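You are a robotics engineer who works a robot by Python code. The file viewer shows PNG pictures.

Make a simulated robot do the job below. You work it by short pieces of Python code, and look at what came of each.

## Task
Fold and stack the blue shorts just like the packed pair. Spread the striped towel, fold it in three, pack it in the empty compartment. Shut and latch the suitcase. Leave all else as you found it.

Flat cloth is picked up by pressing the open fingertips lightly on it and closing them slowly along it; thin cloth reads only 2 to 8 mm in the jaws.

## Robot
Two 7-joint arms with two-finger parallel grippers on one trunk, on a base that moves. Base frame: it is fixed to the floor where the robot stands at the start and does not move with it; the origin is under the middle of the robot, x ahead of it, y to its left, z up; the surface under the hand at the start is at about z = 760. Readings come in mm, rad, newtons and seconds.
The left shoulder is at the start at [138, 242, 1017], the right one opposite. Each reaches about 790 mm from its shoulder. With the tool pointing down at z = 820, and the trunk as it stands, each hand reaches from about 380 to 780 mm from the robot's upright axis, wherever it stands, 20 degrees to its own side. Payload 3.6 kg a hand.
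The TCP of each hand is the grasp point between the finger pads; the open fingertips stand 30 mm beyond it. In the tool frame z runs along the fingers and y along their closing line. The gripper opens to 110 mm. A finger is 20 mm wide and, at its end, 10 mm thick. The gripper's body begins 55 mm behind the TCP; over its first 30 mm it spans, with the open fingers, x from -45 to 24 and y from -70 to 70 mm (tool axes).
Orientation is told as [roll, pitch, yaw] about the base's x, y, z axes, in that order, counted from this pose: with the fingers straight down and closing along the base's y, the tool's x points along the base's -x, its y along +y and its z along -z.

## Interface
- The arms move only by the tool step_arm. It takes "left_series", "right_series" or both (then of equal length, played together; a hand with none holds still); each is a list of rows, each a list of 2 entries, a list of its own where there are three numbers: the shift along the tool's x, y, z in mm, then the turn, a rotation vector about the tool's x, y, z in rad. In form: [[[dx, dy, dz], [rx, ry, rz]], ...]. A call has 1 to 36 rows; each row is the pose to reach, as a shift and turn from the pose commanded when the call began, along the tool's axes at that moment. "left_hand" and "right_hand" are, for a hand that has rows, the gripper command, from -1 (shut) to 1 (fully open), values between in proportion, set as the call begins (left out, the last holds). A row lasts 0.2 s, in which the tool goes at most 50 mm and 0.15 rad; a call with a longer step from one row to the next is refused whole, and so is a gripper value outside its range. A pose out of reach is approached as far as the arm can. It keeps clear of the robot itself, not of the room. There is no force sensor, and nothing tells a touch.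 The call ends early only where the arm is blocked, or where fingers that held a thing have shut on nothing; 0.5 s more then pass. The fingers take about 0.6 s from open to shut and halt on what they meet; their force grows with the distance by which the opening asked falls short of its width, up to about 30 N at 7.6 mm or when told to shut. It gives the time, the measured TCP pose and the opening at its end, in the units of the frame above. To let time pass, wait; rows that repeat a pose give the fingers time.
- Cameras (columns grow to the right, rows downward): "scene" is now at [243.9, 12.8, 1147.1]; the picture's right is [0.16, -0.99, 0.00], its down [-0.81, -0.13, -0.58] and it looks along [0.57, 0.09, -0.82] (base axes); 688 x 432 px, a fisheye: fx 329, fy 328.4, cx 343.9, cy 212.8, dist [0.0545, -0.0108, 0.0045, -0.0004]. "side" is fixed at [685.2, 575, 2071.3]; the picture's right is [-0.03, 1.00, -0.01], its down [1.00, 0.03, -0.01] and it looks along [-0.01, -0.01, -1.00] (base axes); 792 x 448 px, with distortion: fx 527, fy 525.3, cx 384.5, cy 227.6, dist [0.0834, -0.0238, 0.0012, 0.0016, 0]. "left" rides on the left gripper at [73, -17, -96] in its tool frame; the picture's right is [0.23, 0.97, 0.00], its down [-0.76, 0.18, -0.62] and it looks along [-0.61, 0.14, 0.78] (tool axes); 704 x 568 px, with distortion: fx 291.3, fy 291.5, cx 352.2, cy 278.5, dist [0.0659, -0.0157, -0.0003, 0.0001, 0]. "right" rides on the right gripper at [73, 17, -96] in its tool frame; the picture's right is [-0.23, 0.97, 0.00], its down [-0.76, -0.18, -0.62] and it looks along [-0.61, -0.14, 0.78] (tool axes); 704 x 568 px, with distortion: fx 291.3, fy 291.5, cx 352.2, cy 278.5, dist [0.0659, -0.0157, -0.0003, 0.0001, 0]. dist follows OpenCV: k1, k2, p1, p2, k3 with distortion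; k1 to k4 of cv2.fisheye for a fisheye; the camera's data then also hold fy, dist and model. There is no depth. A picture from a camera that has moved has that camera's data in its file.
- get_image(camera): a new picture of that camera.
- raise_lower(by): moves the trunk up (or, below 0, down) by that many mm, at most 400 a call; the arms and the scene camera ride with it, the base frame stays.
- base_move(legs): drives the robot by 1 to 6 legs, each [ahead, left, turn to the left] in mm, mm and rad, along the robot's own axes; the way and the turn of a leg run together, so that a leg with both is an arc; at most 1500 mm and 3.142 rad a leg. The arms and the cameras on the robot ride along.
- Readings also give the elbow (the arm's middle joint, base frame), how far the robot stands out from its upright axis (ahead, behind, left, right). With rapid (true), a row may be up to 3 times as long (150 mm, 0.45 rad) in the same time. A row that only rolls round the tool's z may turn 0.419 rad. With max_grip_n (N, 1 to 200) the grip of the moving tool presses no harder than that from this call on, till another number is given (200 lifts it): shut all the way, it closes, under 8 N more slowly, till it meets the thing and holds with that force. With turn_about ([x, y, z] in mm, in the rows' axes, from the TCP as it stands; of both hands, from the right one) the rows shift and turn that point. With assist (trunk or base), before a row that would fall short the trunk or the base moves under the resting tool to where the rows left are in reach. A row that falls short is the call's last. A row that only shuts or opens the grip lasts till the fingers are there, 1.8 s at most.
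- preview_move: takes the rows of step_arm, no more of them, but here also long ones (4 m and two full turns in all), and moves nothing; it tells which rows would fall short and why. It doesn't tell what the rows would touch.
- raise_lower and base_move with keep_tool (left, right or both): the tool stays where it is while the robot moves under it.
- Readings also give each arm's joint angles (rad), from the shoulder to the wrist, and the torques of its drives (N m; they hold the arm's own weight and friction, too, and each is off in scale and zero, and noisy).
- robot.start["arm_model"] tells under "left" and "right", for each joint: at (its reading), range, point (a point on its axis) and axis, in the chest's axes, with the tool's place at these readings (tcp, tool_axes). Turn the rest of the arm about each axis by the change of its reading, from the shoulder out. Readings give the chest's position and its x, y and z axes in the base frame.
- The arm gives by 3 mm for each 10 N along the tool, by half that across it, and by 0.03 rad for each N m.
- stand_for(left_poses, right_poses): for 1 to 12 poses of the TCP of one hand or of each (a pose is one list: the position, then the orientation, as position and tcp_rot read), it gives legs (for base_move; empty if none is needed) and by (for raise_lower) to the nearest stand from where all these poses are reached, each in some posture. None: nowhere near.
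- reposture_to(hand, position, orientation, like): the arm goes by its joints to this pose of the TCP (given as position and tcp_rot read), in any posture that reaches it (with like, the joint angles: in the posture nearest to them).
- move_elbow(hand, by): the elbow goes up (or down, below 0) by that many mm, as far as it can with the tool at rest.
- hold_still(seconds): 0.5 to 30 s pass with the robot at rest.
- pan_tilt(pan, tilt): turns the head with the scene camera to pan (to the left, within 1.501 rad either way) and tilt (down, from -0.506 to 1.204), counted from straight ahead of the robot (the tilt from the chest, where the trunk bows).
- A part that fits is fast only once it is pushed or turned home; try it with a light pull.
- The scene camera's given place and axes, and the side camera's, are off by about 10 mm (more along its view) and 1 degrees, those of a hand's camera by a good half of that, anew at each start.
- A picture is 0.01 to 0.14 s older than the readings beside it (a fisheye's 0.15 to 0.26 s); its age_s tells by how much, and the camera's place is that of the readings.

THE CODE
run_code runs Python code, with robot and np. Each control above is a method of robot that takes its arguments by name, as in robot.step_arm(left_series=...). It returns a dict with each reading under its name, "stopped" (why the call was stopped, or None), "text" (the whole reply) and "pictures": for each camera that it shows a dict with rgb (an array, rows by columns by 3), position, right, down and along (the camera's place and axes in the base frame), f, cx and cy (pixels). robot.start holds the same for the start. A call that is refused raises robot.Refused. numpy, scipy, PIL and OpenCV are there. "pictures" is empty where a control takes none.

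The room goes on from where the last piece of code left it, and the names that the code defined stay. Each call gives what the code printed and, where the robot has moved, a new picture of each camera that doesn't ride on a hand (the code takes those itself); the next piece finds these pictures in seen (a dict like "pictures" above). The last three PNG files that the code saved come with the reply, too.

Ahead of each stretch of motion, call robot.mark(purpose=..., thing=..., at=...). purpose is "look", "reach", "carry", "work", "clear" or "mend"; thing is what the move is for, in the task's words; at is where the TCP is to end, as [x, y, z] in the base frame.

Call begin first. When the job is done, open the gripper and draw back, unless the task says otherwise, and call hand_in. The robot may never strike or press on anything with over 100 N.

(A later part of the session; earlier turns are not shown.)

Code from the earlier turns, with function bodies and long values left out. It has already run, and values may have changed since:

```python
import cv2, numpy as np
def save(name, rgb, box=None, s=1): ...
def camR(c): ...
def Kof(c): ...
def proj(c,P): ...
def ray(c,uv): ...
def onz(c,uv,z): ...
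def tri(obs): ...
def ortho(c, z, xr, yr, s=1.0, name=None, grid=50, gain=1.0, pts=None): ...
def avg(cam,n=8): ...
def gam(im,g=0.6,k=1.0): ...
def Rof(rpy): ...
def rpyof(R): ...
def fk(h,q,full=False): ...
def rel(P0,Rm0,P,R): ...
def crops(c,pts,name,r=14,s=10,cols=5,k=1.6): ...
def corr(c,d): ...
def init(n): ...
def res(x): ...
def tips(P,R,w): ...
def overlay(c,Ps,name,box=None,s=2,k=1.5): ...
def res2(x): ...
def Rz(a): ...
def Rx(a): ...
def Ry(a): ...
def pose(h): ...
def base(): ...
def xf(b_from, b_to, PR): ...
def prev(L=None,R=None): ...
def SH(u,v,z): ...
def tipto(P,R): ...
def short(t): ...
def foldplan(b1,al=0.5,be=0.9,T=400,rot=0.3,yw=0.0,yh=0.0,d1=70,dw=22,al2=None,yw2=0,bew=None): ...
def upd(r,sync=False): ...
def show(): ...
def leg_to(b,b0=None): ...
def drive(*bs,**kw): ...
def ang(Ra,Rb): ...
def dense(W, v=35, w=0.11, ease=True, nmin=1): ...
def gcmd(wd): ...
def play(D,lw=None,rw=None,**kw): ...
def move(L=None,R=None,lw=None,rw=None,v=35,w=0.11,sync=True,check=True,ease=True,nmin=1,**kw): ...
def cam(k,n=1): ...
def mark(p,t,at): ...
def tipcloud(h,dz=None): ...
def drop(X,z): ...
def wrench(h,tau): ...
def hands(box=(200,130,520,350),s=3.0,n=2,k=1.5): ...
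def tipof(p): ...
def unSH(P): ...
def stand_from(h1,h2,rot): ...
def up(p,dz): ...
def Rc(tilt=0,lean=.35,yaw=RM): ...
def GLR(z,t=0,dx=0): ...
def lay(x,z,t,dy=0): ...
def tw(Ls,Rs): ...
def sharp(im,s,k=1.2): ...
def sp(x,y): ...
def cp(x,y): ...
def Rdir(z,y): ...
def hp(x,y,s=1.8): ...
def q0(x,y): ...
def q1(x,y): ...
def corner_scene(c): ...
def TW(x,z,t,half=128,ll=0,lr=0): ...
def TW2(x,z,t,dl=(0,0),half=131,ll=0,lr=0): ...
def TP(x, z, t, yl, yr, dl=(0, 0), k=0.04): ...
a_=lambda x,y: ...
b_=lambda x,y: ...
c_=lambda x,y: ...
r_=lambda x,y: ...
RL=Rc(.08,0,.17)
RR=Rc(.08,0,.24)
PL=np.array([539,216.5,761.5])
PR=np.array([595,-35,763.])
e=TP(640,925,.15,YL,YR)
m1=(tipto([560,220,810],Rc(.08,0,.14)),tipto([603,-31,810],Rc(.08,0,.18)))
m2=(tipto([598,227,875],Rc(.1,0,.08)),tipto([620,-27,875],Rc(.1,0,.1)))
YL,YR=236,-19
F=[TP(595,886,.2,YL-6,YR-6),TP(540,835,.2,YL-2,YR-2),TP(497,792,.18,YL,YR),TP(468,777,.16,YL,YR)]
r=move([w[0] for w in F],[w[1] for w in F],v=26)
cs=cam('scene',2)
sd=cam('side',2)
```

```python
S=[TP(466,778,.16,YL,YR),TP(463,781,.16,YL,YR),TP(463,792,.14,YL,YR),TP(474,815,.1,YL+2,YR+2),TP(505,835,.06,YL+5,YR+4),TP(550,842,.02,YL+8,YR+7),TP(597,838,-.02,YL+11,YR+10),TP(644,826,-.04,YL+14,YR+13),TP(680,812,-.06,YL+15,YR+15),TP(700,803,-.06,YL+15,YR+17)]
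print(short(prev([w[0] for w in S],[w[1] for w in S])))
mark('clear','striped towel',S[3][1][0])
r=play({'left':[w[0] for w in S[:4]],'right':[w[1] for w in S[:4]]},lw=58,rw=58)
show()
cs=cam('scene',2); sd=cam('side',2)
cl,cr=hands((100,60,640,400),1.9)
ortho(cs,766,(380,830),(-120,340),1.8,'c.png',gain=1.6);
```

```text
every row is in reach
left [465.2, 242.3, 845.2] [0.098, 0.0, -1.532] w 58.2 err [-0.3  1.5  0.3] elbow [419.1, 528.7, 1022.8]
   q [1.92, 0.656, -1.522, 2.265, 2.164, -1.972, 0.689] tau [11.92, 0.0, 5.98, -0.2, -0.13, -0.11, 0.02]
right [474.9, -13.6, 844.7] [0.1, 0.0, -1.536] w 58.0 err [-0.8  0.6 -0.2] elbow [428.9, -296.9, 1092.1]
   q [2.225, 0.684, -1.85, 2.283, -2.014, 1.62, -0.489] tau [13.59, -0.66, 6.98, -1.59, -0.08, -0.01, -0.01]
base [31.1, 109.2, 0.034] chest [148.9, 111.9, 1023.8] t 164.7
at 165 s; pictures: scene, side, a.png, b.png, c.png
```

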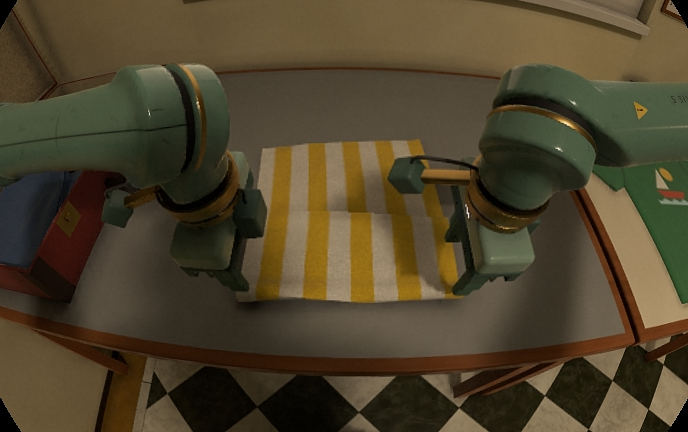

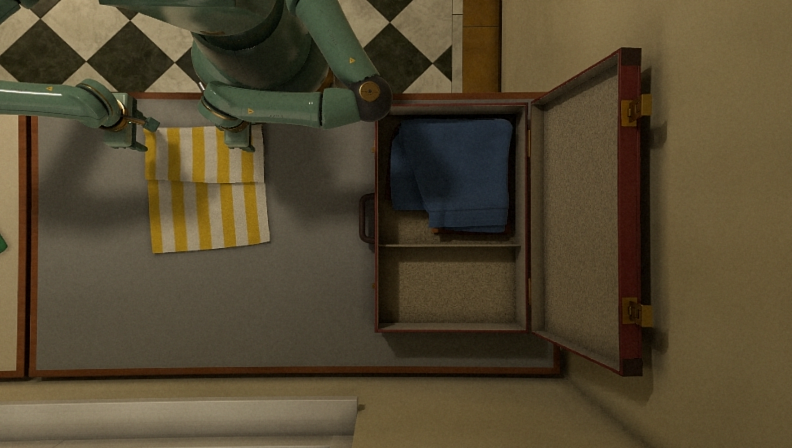

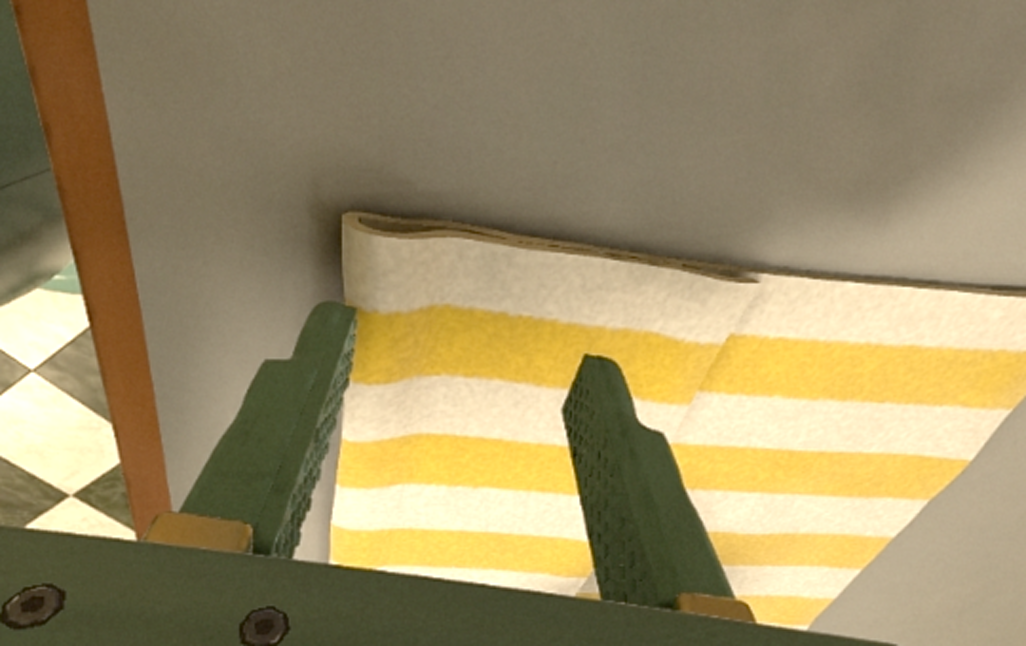

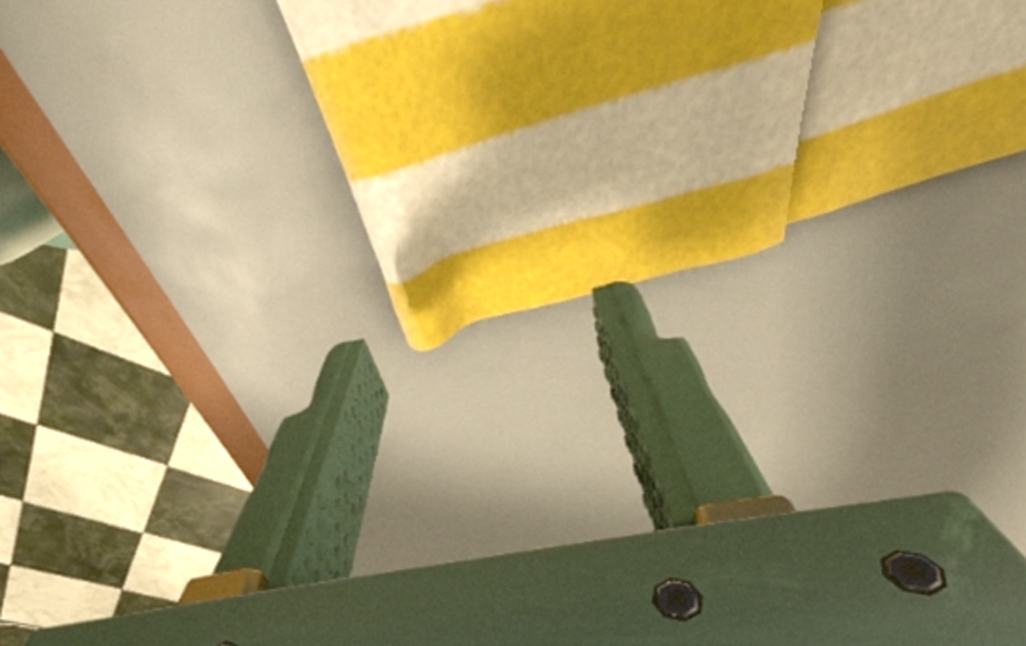

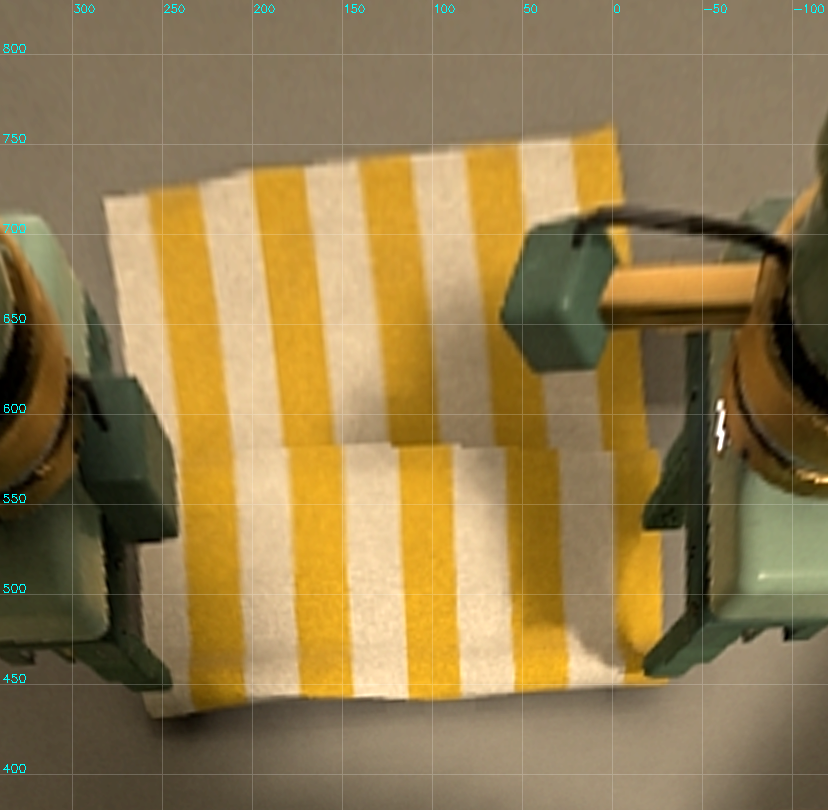

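```python
RL=Rc(-.04,0,.14); RR=Rc(-.04,0,.11)
PL=np.array([711.5,266.3,760.]); PR=np.array([742,13.7,762.])
Ls=[tipto([520,248,838],Rc(.06,0,.06)),tipto([630,258,828],Rc(0,0,.11)),tipto(PL+[0,0,30],RL)]
Rs=[tipto([535,-8,838],Rc(.06,0,.06)),tipto([655,4,828],Rc(0,0,.09)),tipto(PR+[0,0,30],RR)]
t=prev(Ls+[tipto(PL,RL)],Rs+[tipto(PR,RR)]); print(short(t))
if 'every row' in t:
    mark('reach','striped towel',Rs[-1][0])
    r=move(Ls,Rs,lw=28,rw=28,v=36); show()
    cl=cam('left',2);cr=cam('right',2)
    for h,c,P,R,n in(('left',cl,PL,RL,'a.png'),('right',cr,PR,RR,'b.png')):
        p=tipto(P+[0,0,3],R); overlay(c,tips(p[0],p[1],28),n,(220,130,480,320),4)
```

```text
every row is in reach
left [713.0, 266.5, 819.8] [-0.04, 0.005, -1.435] w 28.3 err [ 0.3  0.  -0.2] elbow [468.1, 407.9, 993.0]
   q [1.808, 0.232, -1.368, 0.888, 2.108, -2.073, -0.12] tau [18.81, 0.75, 5.03, 1.17, 0.02, 0.07, 0.06]
right [743.2, 14.6, 822.2] [-0.038, 0.0, -1.455] w 27.8 err [0.  0.8 0.2] elbow [486.1, -102.1, 1037.0]
   q [2.004, 0.03, -1.976, 0.555, -1.719, 1.791, -1.733] tau [20.58, 1.05, 4.44, -3.35, -0.03, -0.06, 0.06]
base [31.1, 109.1, 0.034] chest [149.1, 111.9, 1023.7] t 167.2
at 167 s; pictures: scene, side, a.png, b.png
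```

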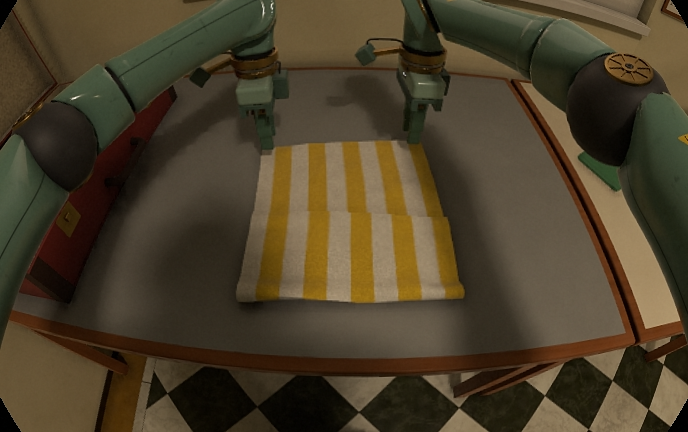

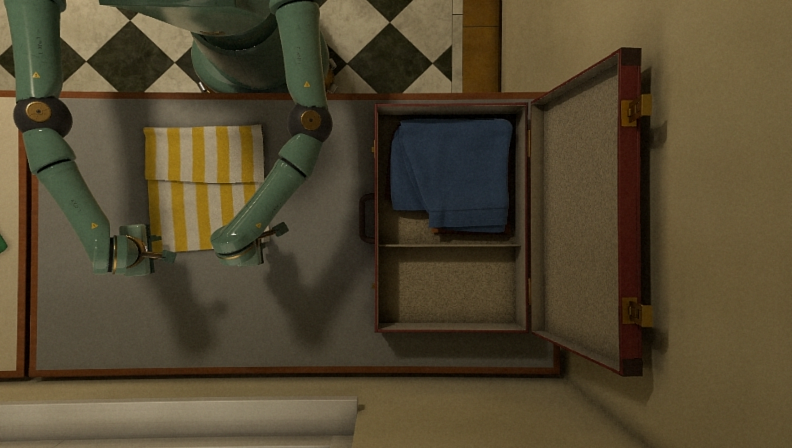

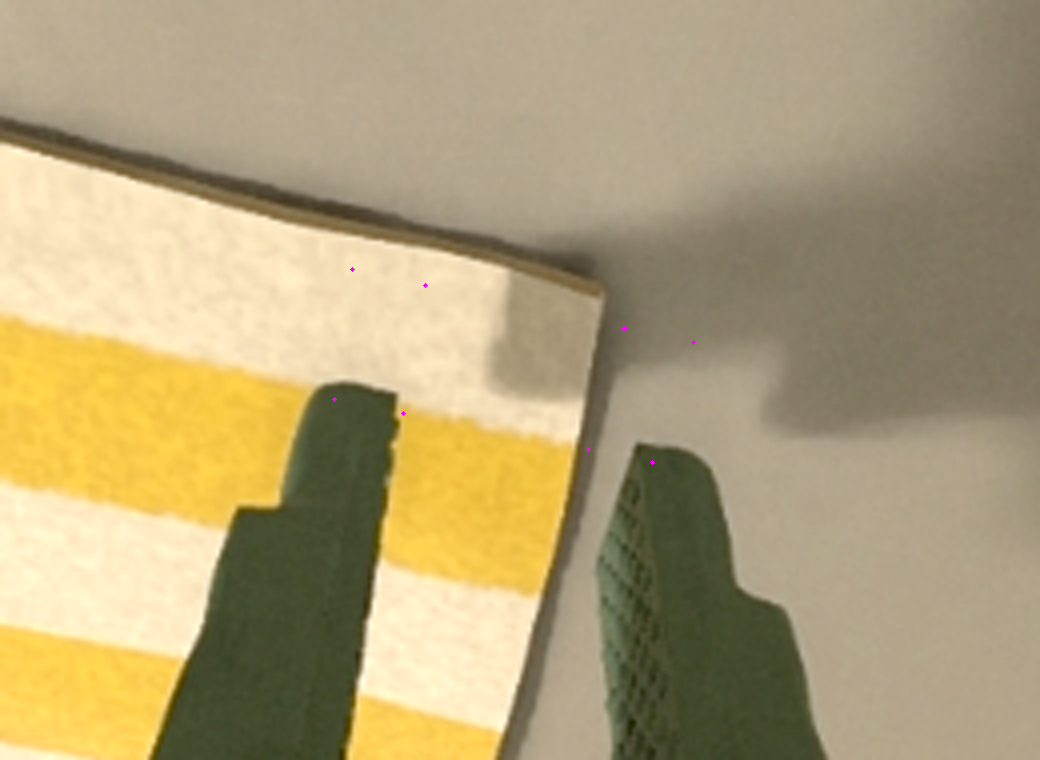

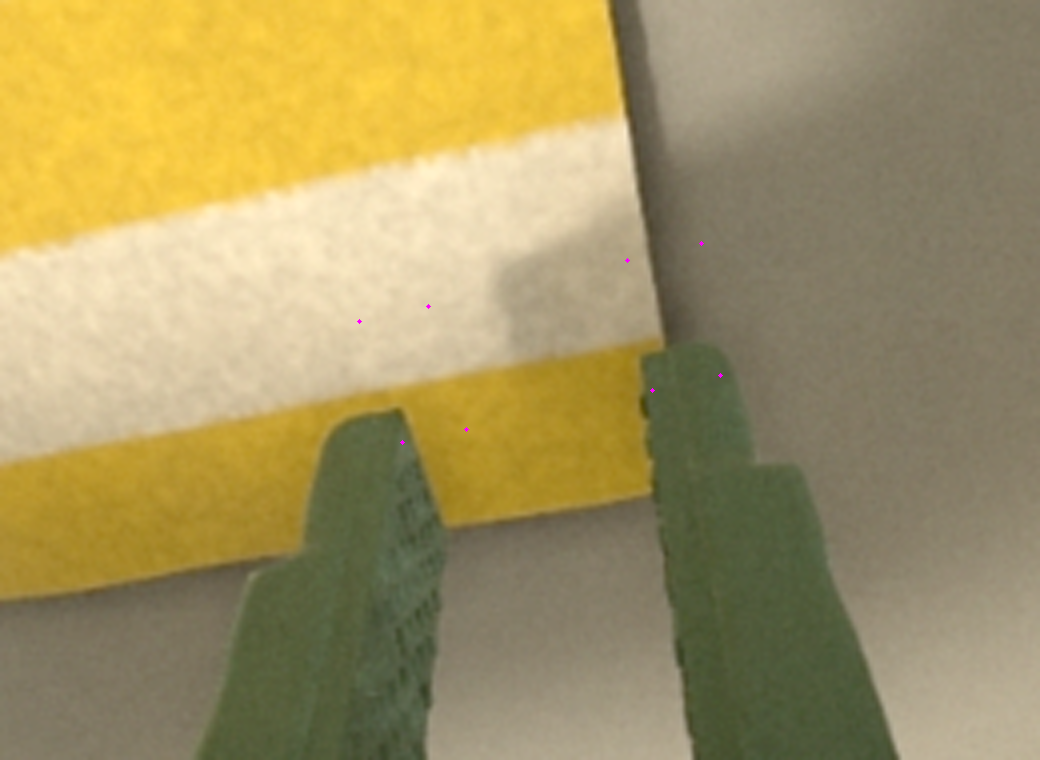

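```python
RR=Rc(0,0,.11)
PL=np.array([711,266.3,759.]); PR=np.array([748,9.5,761.])
t=prev([tipto(PL,RL)],[tipto(PR,RR)]); print(short(t))
if 'every row' in t:
    mark('reach','striped towel',tipto(PR,RR)[0])
    r=move([tipto(PL+[0,0,12],RL),tipto(PL,RL)],[tipto(PR+[0,0,12],RR),tipto(PR,RR)],v=13); show()
    cl,cr=hands((220,130,480,320),4)
```

```text
every row is in reach
left [711.5, 265.9, 791.4] [-0.038, -0.006, -1.426] w 28.3 err [-0.7 -0.6  2.4] elbow [465.1, 408.0, 977.1]
   q [1.752, 0.234, -1.363, 0.888, 2.039, -2.002, -0.159] tau [16.44, 0.81, 3.83, 0.71, 0.02, -0.06, 0.04]
right [748.1, 9.6, 795.5] [-0.002, -0.003, -1.465] w 28.1 err [0.1 0.1 4.5] elbow [486.9, -107.0, 1022.1]
   q [1.955, 0.047, -1.962, 0.574, -1.73, 1.691, -1.674] tau [15.25, -0.13, 3.14, -2.43, 0.01, -0.16, 0.01]
base [31.1, 109.2, 0.034] chest [147.7, 111.7, 1024.2] t 168.4
at 168 s; pictures: scene, side, a.png, b.png
```

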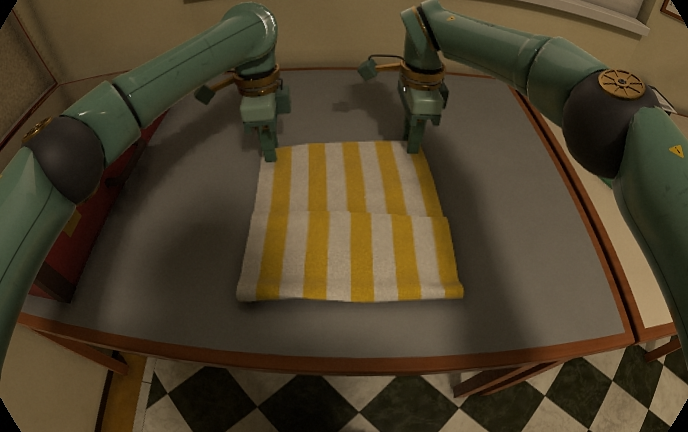

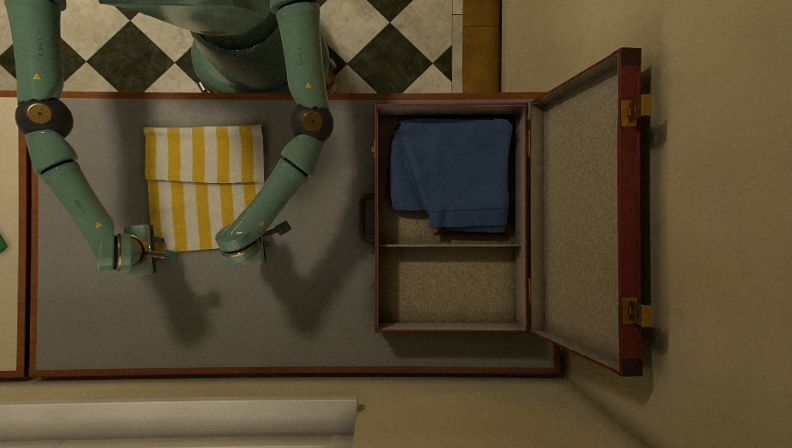

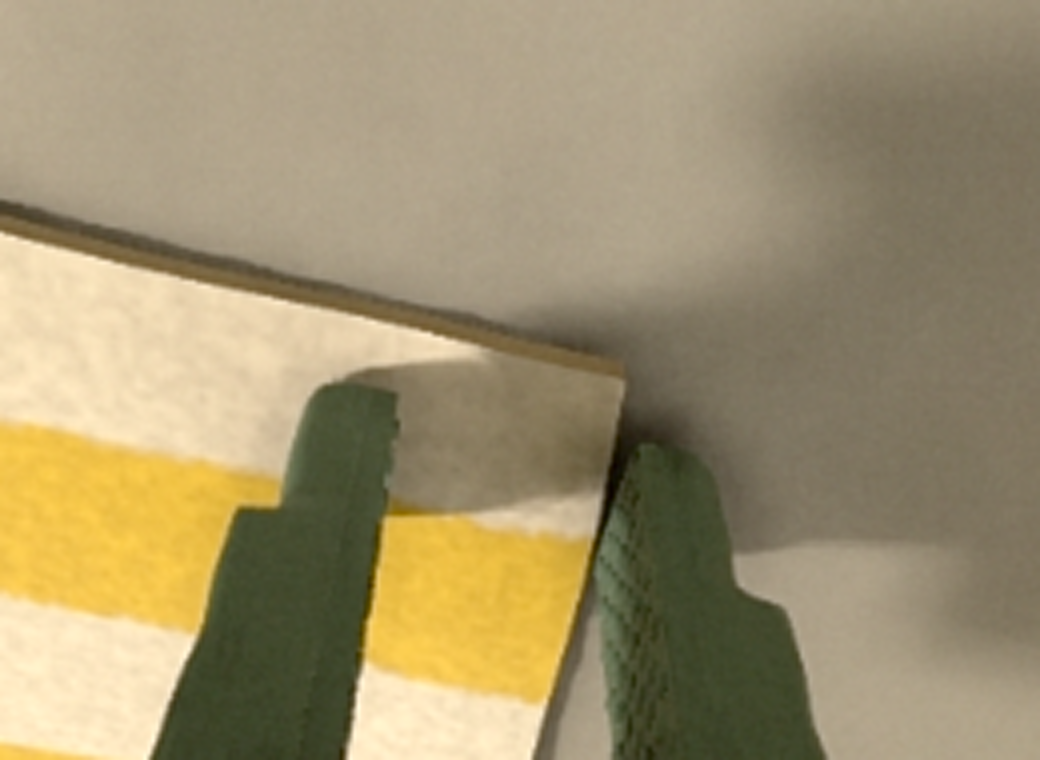

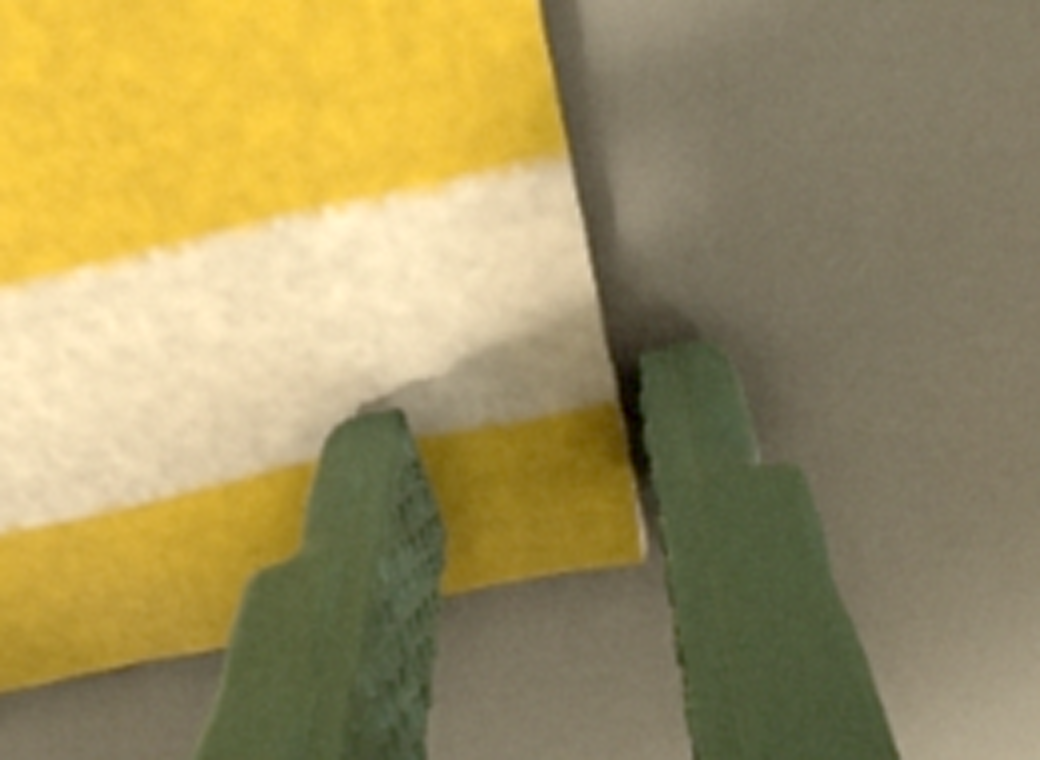

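```python
mark('work','striped towel',tipto(PR,RR)[0])
a=tipto(PL,RL); b=tipto(PR+[0,0,1.5],RR)
r=play({'left':[a]*3,'right':[b]*3},lw=0,rw=0,max_grip_n=30); show()
cl,cr=hands((220,130,480,320),4)
```

```text
left [711.4, 265.6, 792.4] [-0.037, -0.003, -1.426] w 4.7 err [-0.8 -0.9  3.4] elbow [466.2, 408.1, 977.0]
   q [1.754, 0.234, -1.363, 0.89, 2.04, -2.005, -0.154] tau [15.33, 0.67, 3.9, 0.59, 0.0, 0.07, -0.01]
right [747.4, 9.3, 795.6] [-0.005, -0.002, -1.466] w 4.9 err [-0.6 -0.2  3.1] elbow [486.9, -108.2, 1022.9]
   q [1.958, 0.051, -1.962, 0.579, -1.728, 1.695, -1.672] tau [16.74, 0.62, 3.77, -2.26, -0.1, -0.25, 0.03]
base [31.1, 109.1, 0.034] chest [147.7, 111.6, 1023.9] t 169.2
at 169 s; pictures: scene, side, a.png, b.png
```

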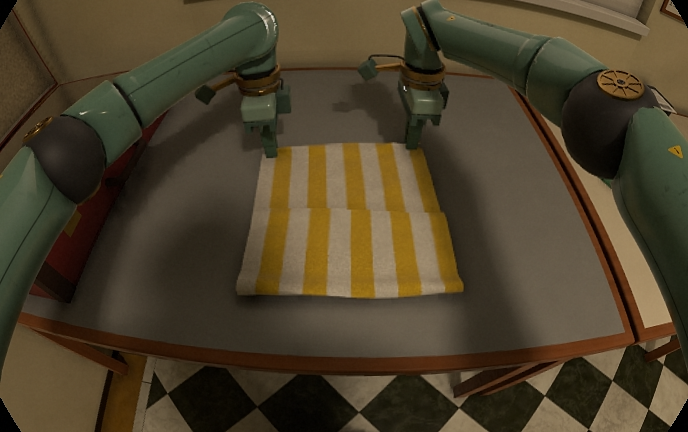

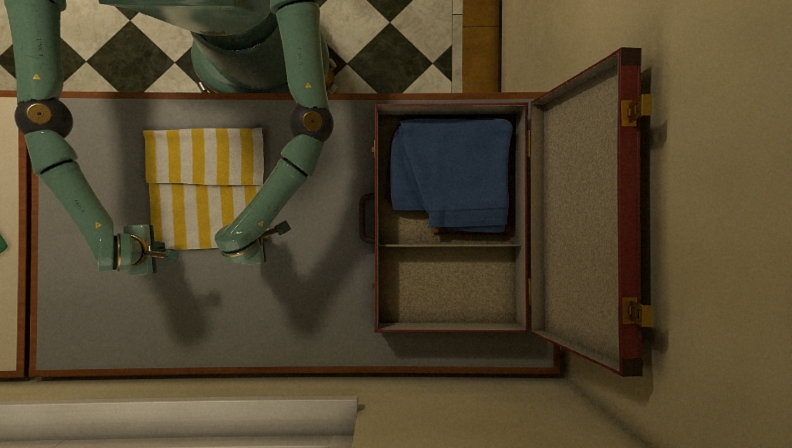

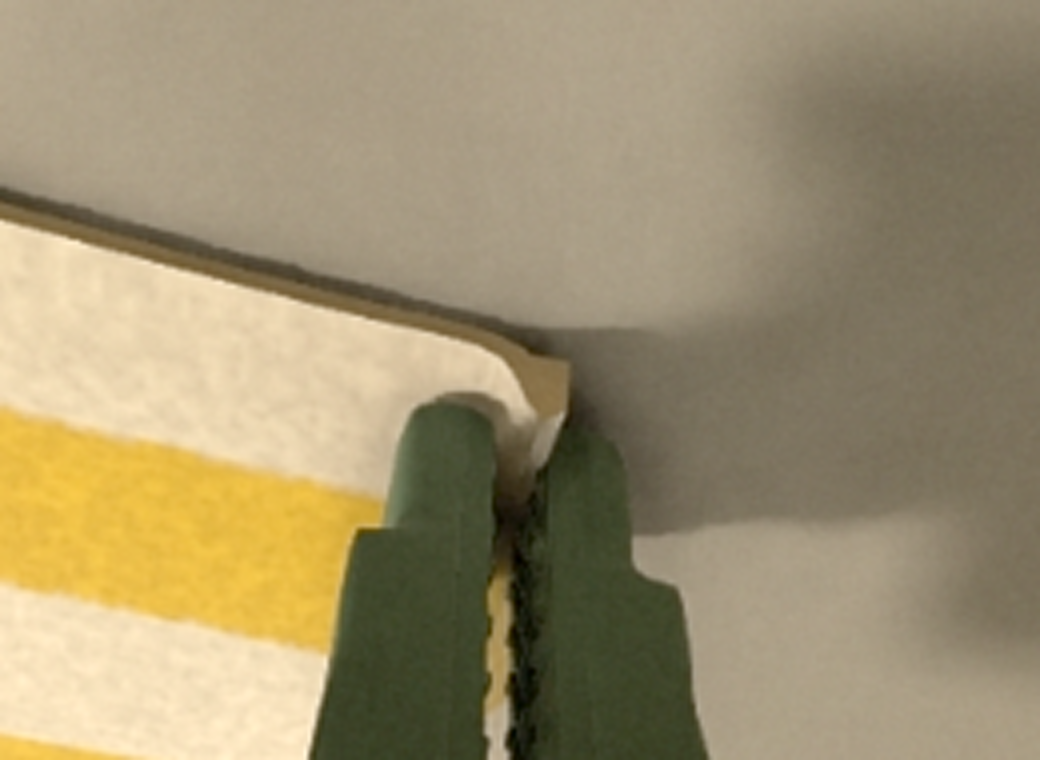

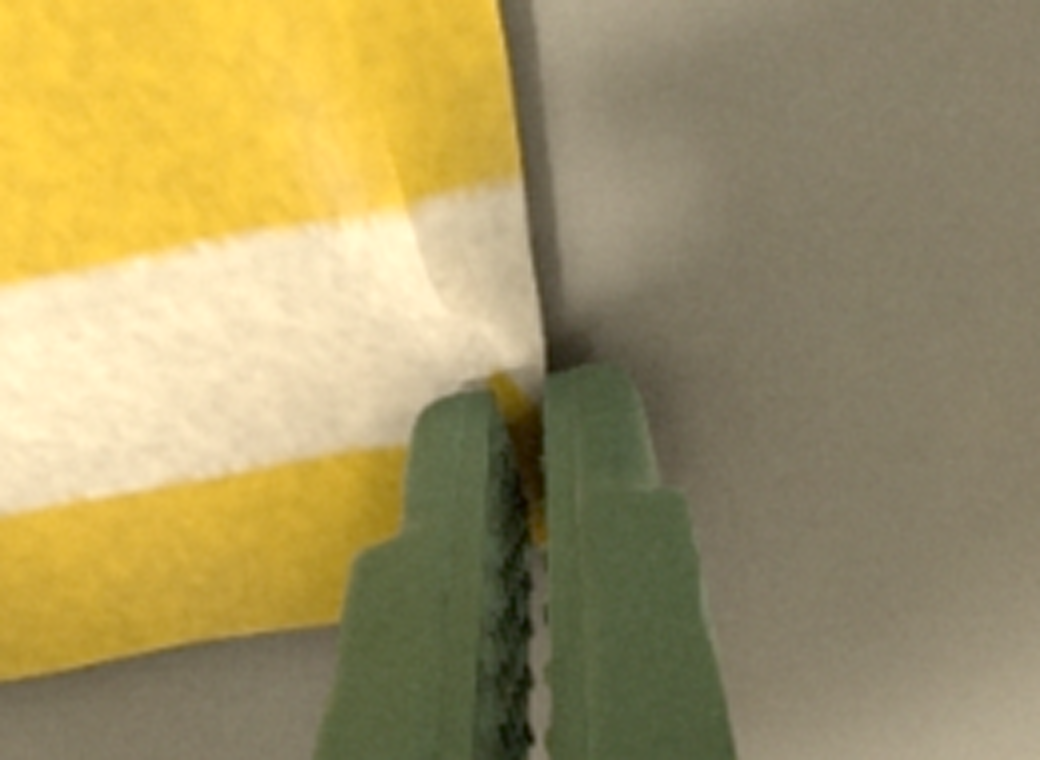

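```python
def TQ(x,y,z,t,a,half=129.3):
    d=np.array([-np.sin(a),np.cos(a),0])*half; c=np.array([x,y,z],float)
    return tipto(c+d,Rc(t,0,a)),tipto(c-d,Rc(t,0,a))
for tend in(.45,.35,.25,.16):
    F=[TQ(722,137,792,0,.135),TQ(690,134,843,.08,.125),TQ(640,129,874,.15,.11),TQ(588,124,880,.2,.1),TQ(540,119,862,tend*.8,.085),TQ(503,116,822,tend,.075),TQ(486,114,785,tend,.07)]
    t=prev([w[0] for w in F],[w[1] for w in F]); print(tend,short(t))
    if 'every row' in t: break
mark('work','striped towel',F[-1][1][0])
r=move([w[0] for w in F],[w[1] for w in F],v=24,w=.08)
show()
cs=cam('scene',2); sd=cam('side',2)
cl,cr=hands((100,60,640,400),1.9)
ortho(cs,770,(380,700),(-120,340),2.2,'c.png',gain=1.6);
```

```text
0.45 every row is in reach
left [464.0, 242.3, 809.0] [0.443, -0.005, -1.499] w 4.2 err [ 0.1  0.2 -3. ] elbow [421.9, 524.0, 997.2]
   q [1.838, 0.634, -1.663, 2.47, 1.693, -2.044, 0.988] tau [11.74, 1.07, 5.63, 0.38, -0.17, -0.55, -0.1]
right [482.5, -16.1, 808.9] [0.452, -0.002, -1.499] w 2.9 err [ 0.5 -0.2 -3.1] elbow [436.2, -290.0, 1084.2]
   q [2.21, 0.651, -2.039, 2.478, -2.567, 1.578, -0.155] tau [11.35, 0.6, 5.21, 0.21, -0.06, 0.18, 0.09]
base [31.1, 109.1, 0.034] chest [149.1, 112.0, 1023.5] t 173.2
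at 173 s; pictures: scene, side, a.png, b.png, c.png
```

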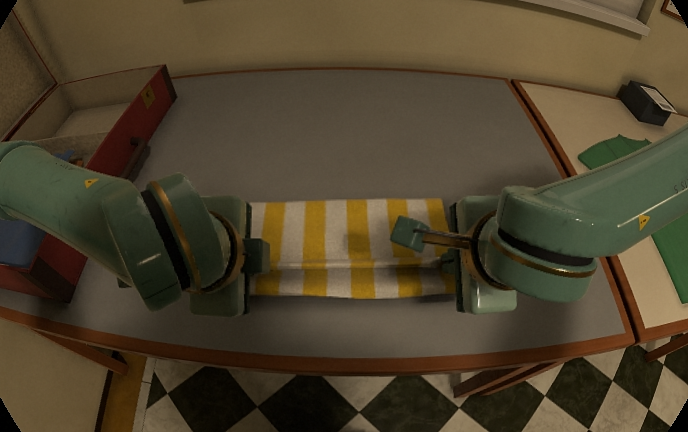

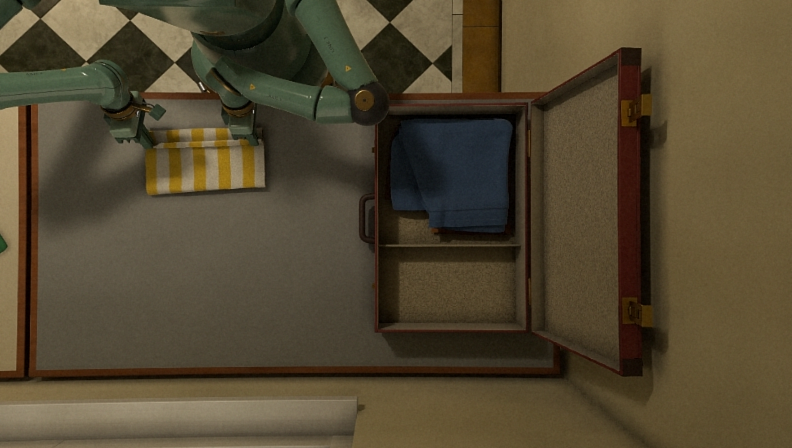

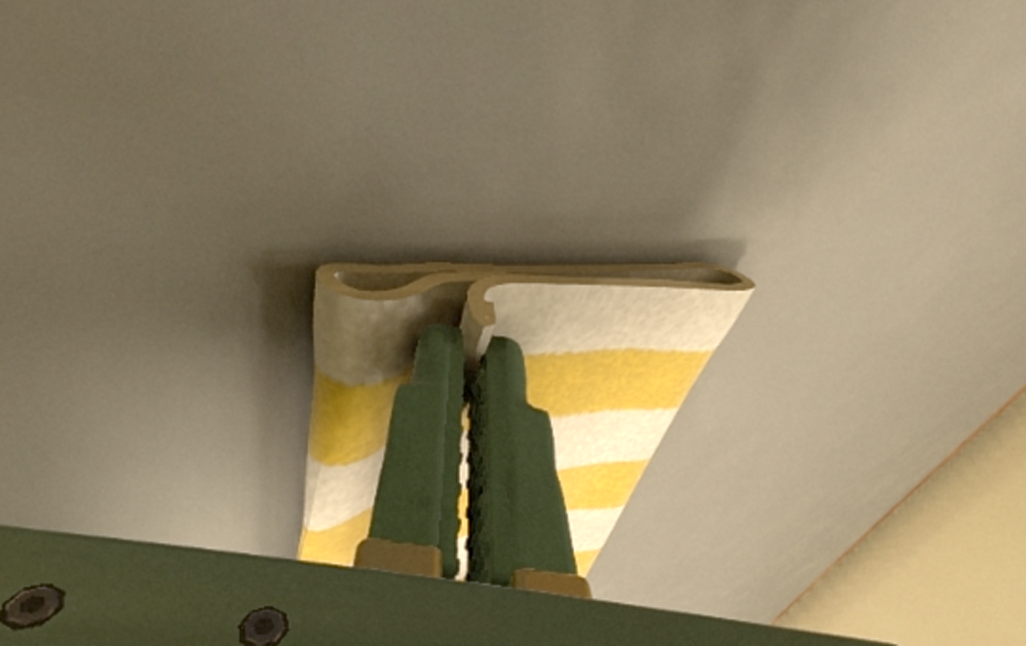

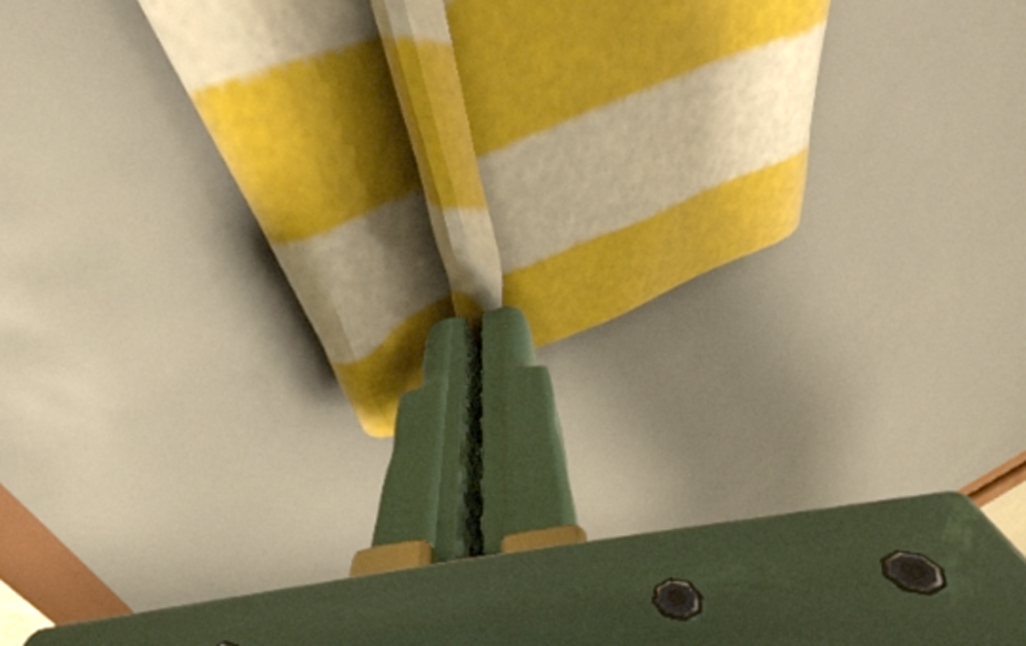

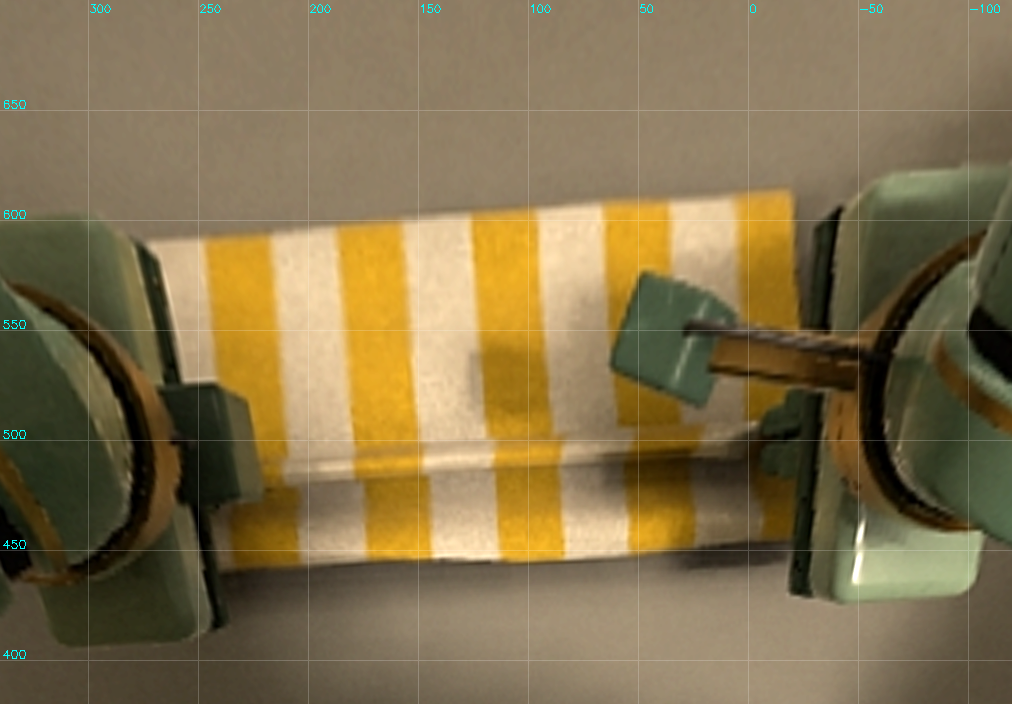

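```python
S=[TQ(485,114,789,.43,.07),TQ(481,114,797,.36,.07),TQ(476,114,807,.26,.07),TQ(473,114,814,.15,.07),TQ(472,114,816,.1,.07)]
mark('clear','striped towel',S[-1][1][0])
r=play({'left':[w[0] for w in S],'right':[w[1] for w in S]},lw=26,rw=26)
show()
cs=cam('scene',2); sd=cam('side',2)
cl,cr=hands((150,100,560,380),2.5)
ortho(cs,770,(380,700),(-120,340),2.2,'c.png',gain=1.6);
```

```text
left [460.7, 243.3, 843.5] [0.096, -0.003, -1.501] w 26.0 err [ 0.7  0.5 -2.4] elbow [418.0, 530.8, 1024.8]
   q [1.934, 0.663, -1.539, 2.283, 2.157, -1.95, 0.723] tau [11.97, 0.2, 6.08, -0.19, -0.05, -0.12, 0.04]
right [478.8, -15.5, 842.0] [0.103, 0.002, -1.496] w 26.0 err [ 0.7 -0.3 -3.9] elbow [425.9, -297.1, 1100.0]
   q [2.267, 0.682, -1.906, 2.276, -1.984, 1.557, -0.518] tau [12.87, -0.39, 6.77, -1.33, -0.16, -0.07, 0.07]
base [31.1, 109.1, 0.034] chest [149.2, 111.9, 1023.3] t 174.8
at 175 s; pictures: scene, side, a.png, b.png, c.png
```

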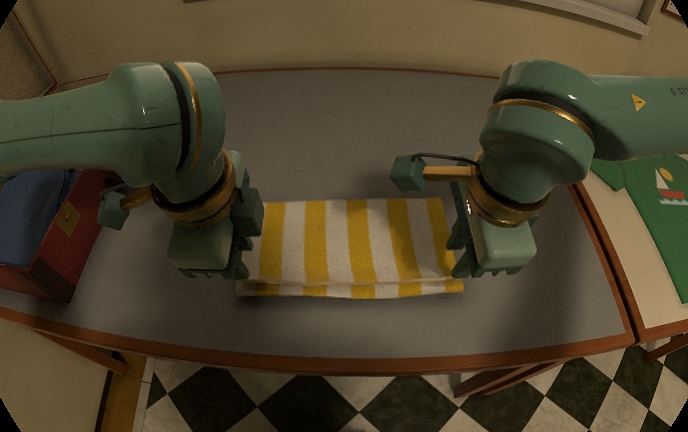

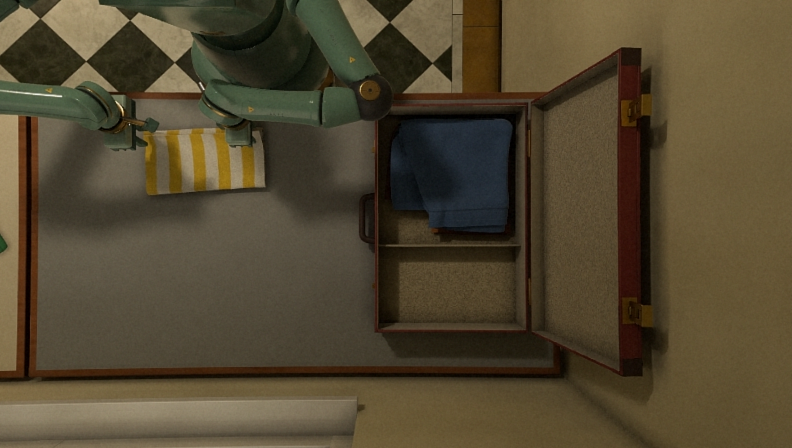

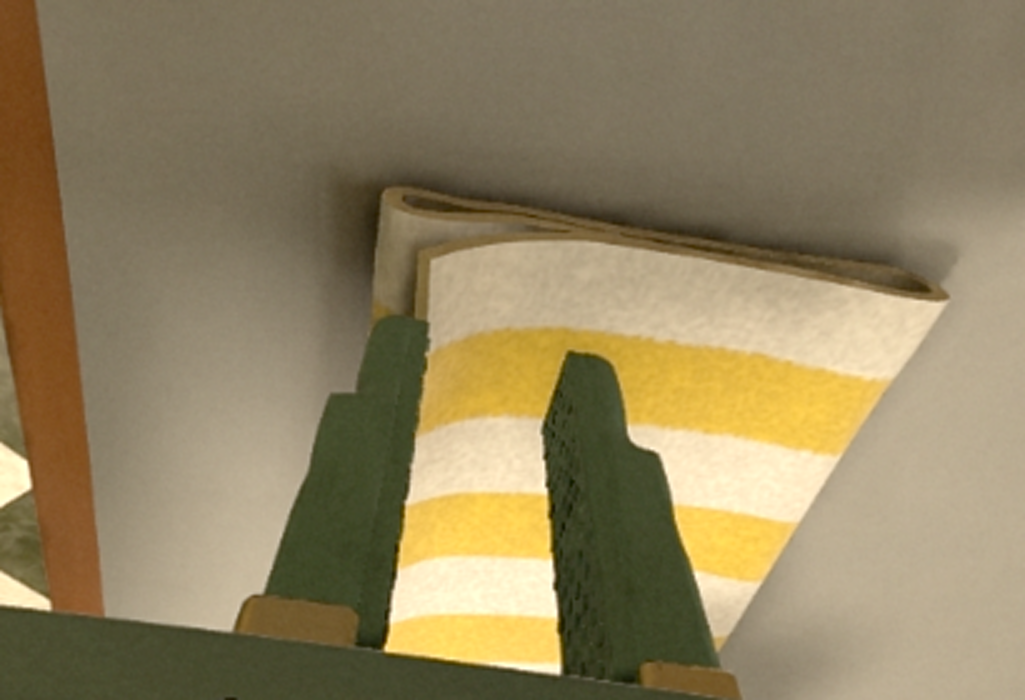

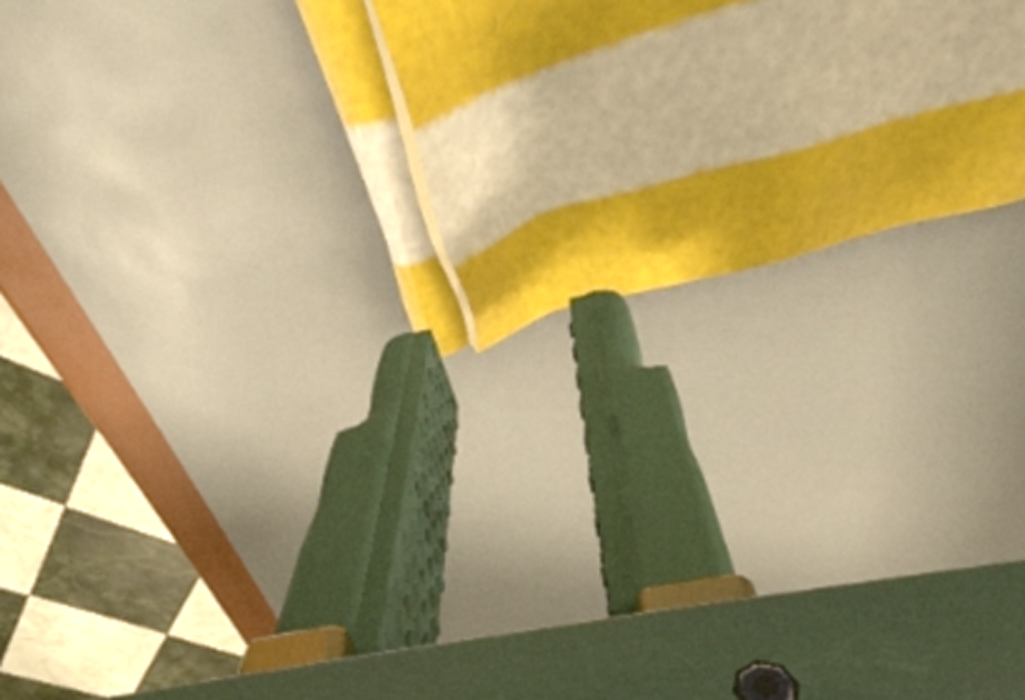

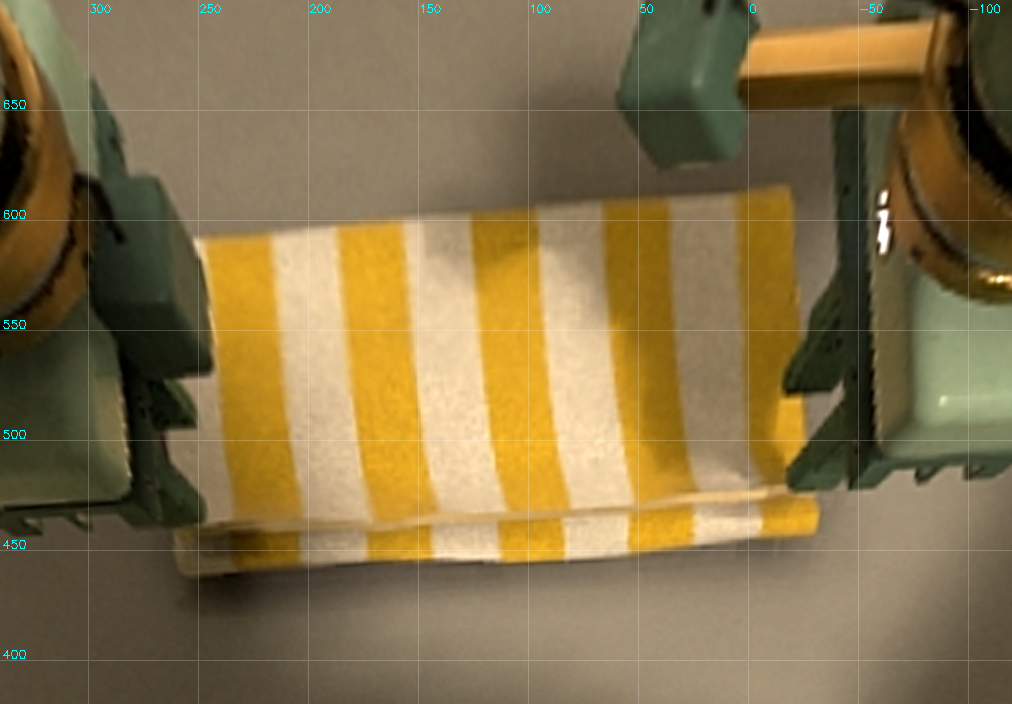

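```python
q_=lambda x,y:(150+x/2.5-.5,100+y/2.5-.5)
print(onz(cl,q_(383,195),768),onz(cl,q_(374,300),768),onz(cl,q_(947,296),770))
print(onz(cr,q_(412,328),768),onz(cr,q_(348,128),768),onz(cr,q_(298,5),768))
def PK(x,z,t,ll=0,lr=0,yc=722,half=94,a=.03):
    d=np.array([-np.sin(a),np.cos(a),0])*half; c=np.array([x,yc+(x-811)*a,z],float)
    return tipto(c+d,Rc(t,ll,a)),tipto(c-d,Rc(t,lr,a))
for b in [(110,360,.35),(110,380,.3),(115,400,.28),(115,340,.38)]:
  for ll,lr in[(0,0),(.1,.15),(.15,.25)]:
    K=[PK(880,985,1.05,ll,lr),PK(885,885,.95,ll,lr),PK(860,858,.8,ll,lr),PK(820,818,.55,ll,lr),PK(779,782,.3,ll,lr)]
    # from the present pose via the carrying pose
    L=[xf(b,base(),k[0]) for k in K]; R=[xf(b,base(),k[1]) for k in K]
    print(b,ll,lr,short(prev(L,R)))
```

```text
[[438.8491319  254.52292285 768.        ]] [[441.59097134 227.89516944 768.        ]] [[587.37214053 266.07529242 770.        ]]
[[458.58776828 -27.66158494 768.        ]] [[456.95199126  21.181643   768.        ]] [[454.24773817  43.92657231 768.        ]]
(110, 360, 0.35) 0 0 every row is in reach
(110, 360, 0.35) 0.1 0.15 every row is in reach
(110, 360, 0.35) 0.15 0.25 every row is in reach
(110, 380, 0.3) 0 0 every row is in reach
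(110, 380, 0.3) 0.1 0.15 every row is in reach
(110, 380, 0.3) 0.15 0.25 every row is in reach
(115, 400, 0.28) 0 0 every row is in reach
(115, 400, 0.28) 0.1 0.15 every row is in reach
(115, 400, 0.28) 0.15 0.25 every row is in reach
(115, 340, 0.38) 0 0 every row is in reach
(115, 340, 0.38) 0.1 0.15 every row is in reach
(115, 340, 0.38) 0.15 0.25 every row is in reach
at 175 s; pictures: scene, side
```

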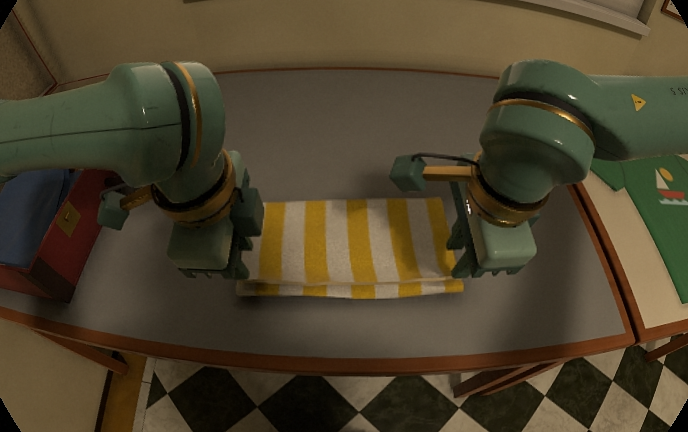

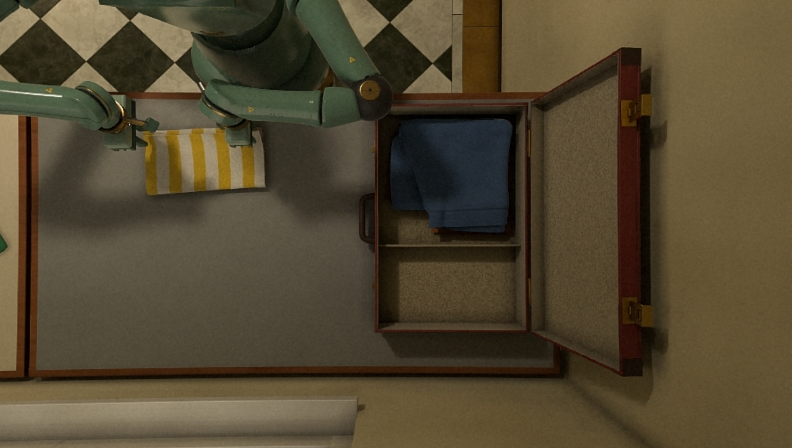

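```python
RL=Rc(.1,0,.06); RR=Rc(.1,0,.06)
PL=np.array([469,207,762.5]); PR=np.array([481,21.5,764.5])
mark('reach','striped towel',tipto(PR,RR)[0])
r=move([tipto(PL+[-1,6,42],RL),tipto(PL+[0,0,25],RL),tipto(PL,RL)],[tipto(PR+[0,-6,42],RR),tipto(PR+[0,0,25],RR),tipto(PR,RR)],lw=60,rw=60,v=15)
show()
cl,cr=hands((150,100,560,380),2.5)
```

```text
left [465.8, 206.6, 793.6] [0.108, 0.005, -1.508] w 60.1 err [-0.2 -0.2  1.2] elbow [439.0, 494.0, 991.9]
   q [1.822, 0.524, -1.611, 2.201, 1.972, -1.909, 0.757] tau [11.3, -0.37, 4.75, -0.31, 0.07, 0.12, 0.04]
right [477.9, 21.5, 796.4] [0.108, -0.002, -1.515] w 60.1 err [-0.1  0.2  2. ] elbow [456.1, -254.8, 1073.0]
   q [2.142, 0.532, -1.934, 2.213, -2.1, 1.504, -0.358] tau [11.39, -0.94, 5.32, 0.54, 0.47, -0.13, -0.01]
base [31.1, 109.2, 0.034] chest [148.3, 111.7, 1023.8] t 176.6
at 177 s; pictures: scene, side, a.png, b.png
```

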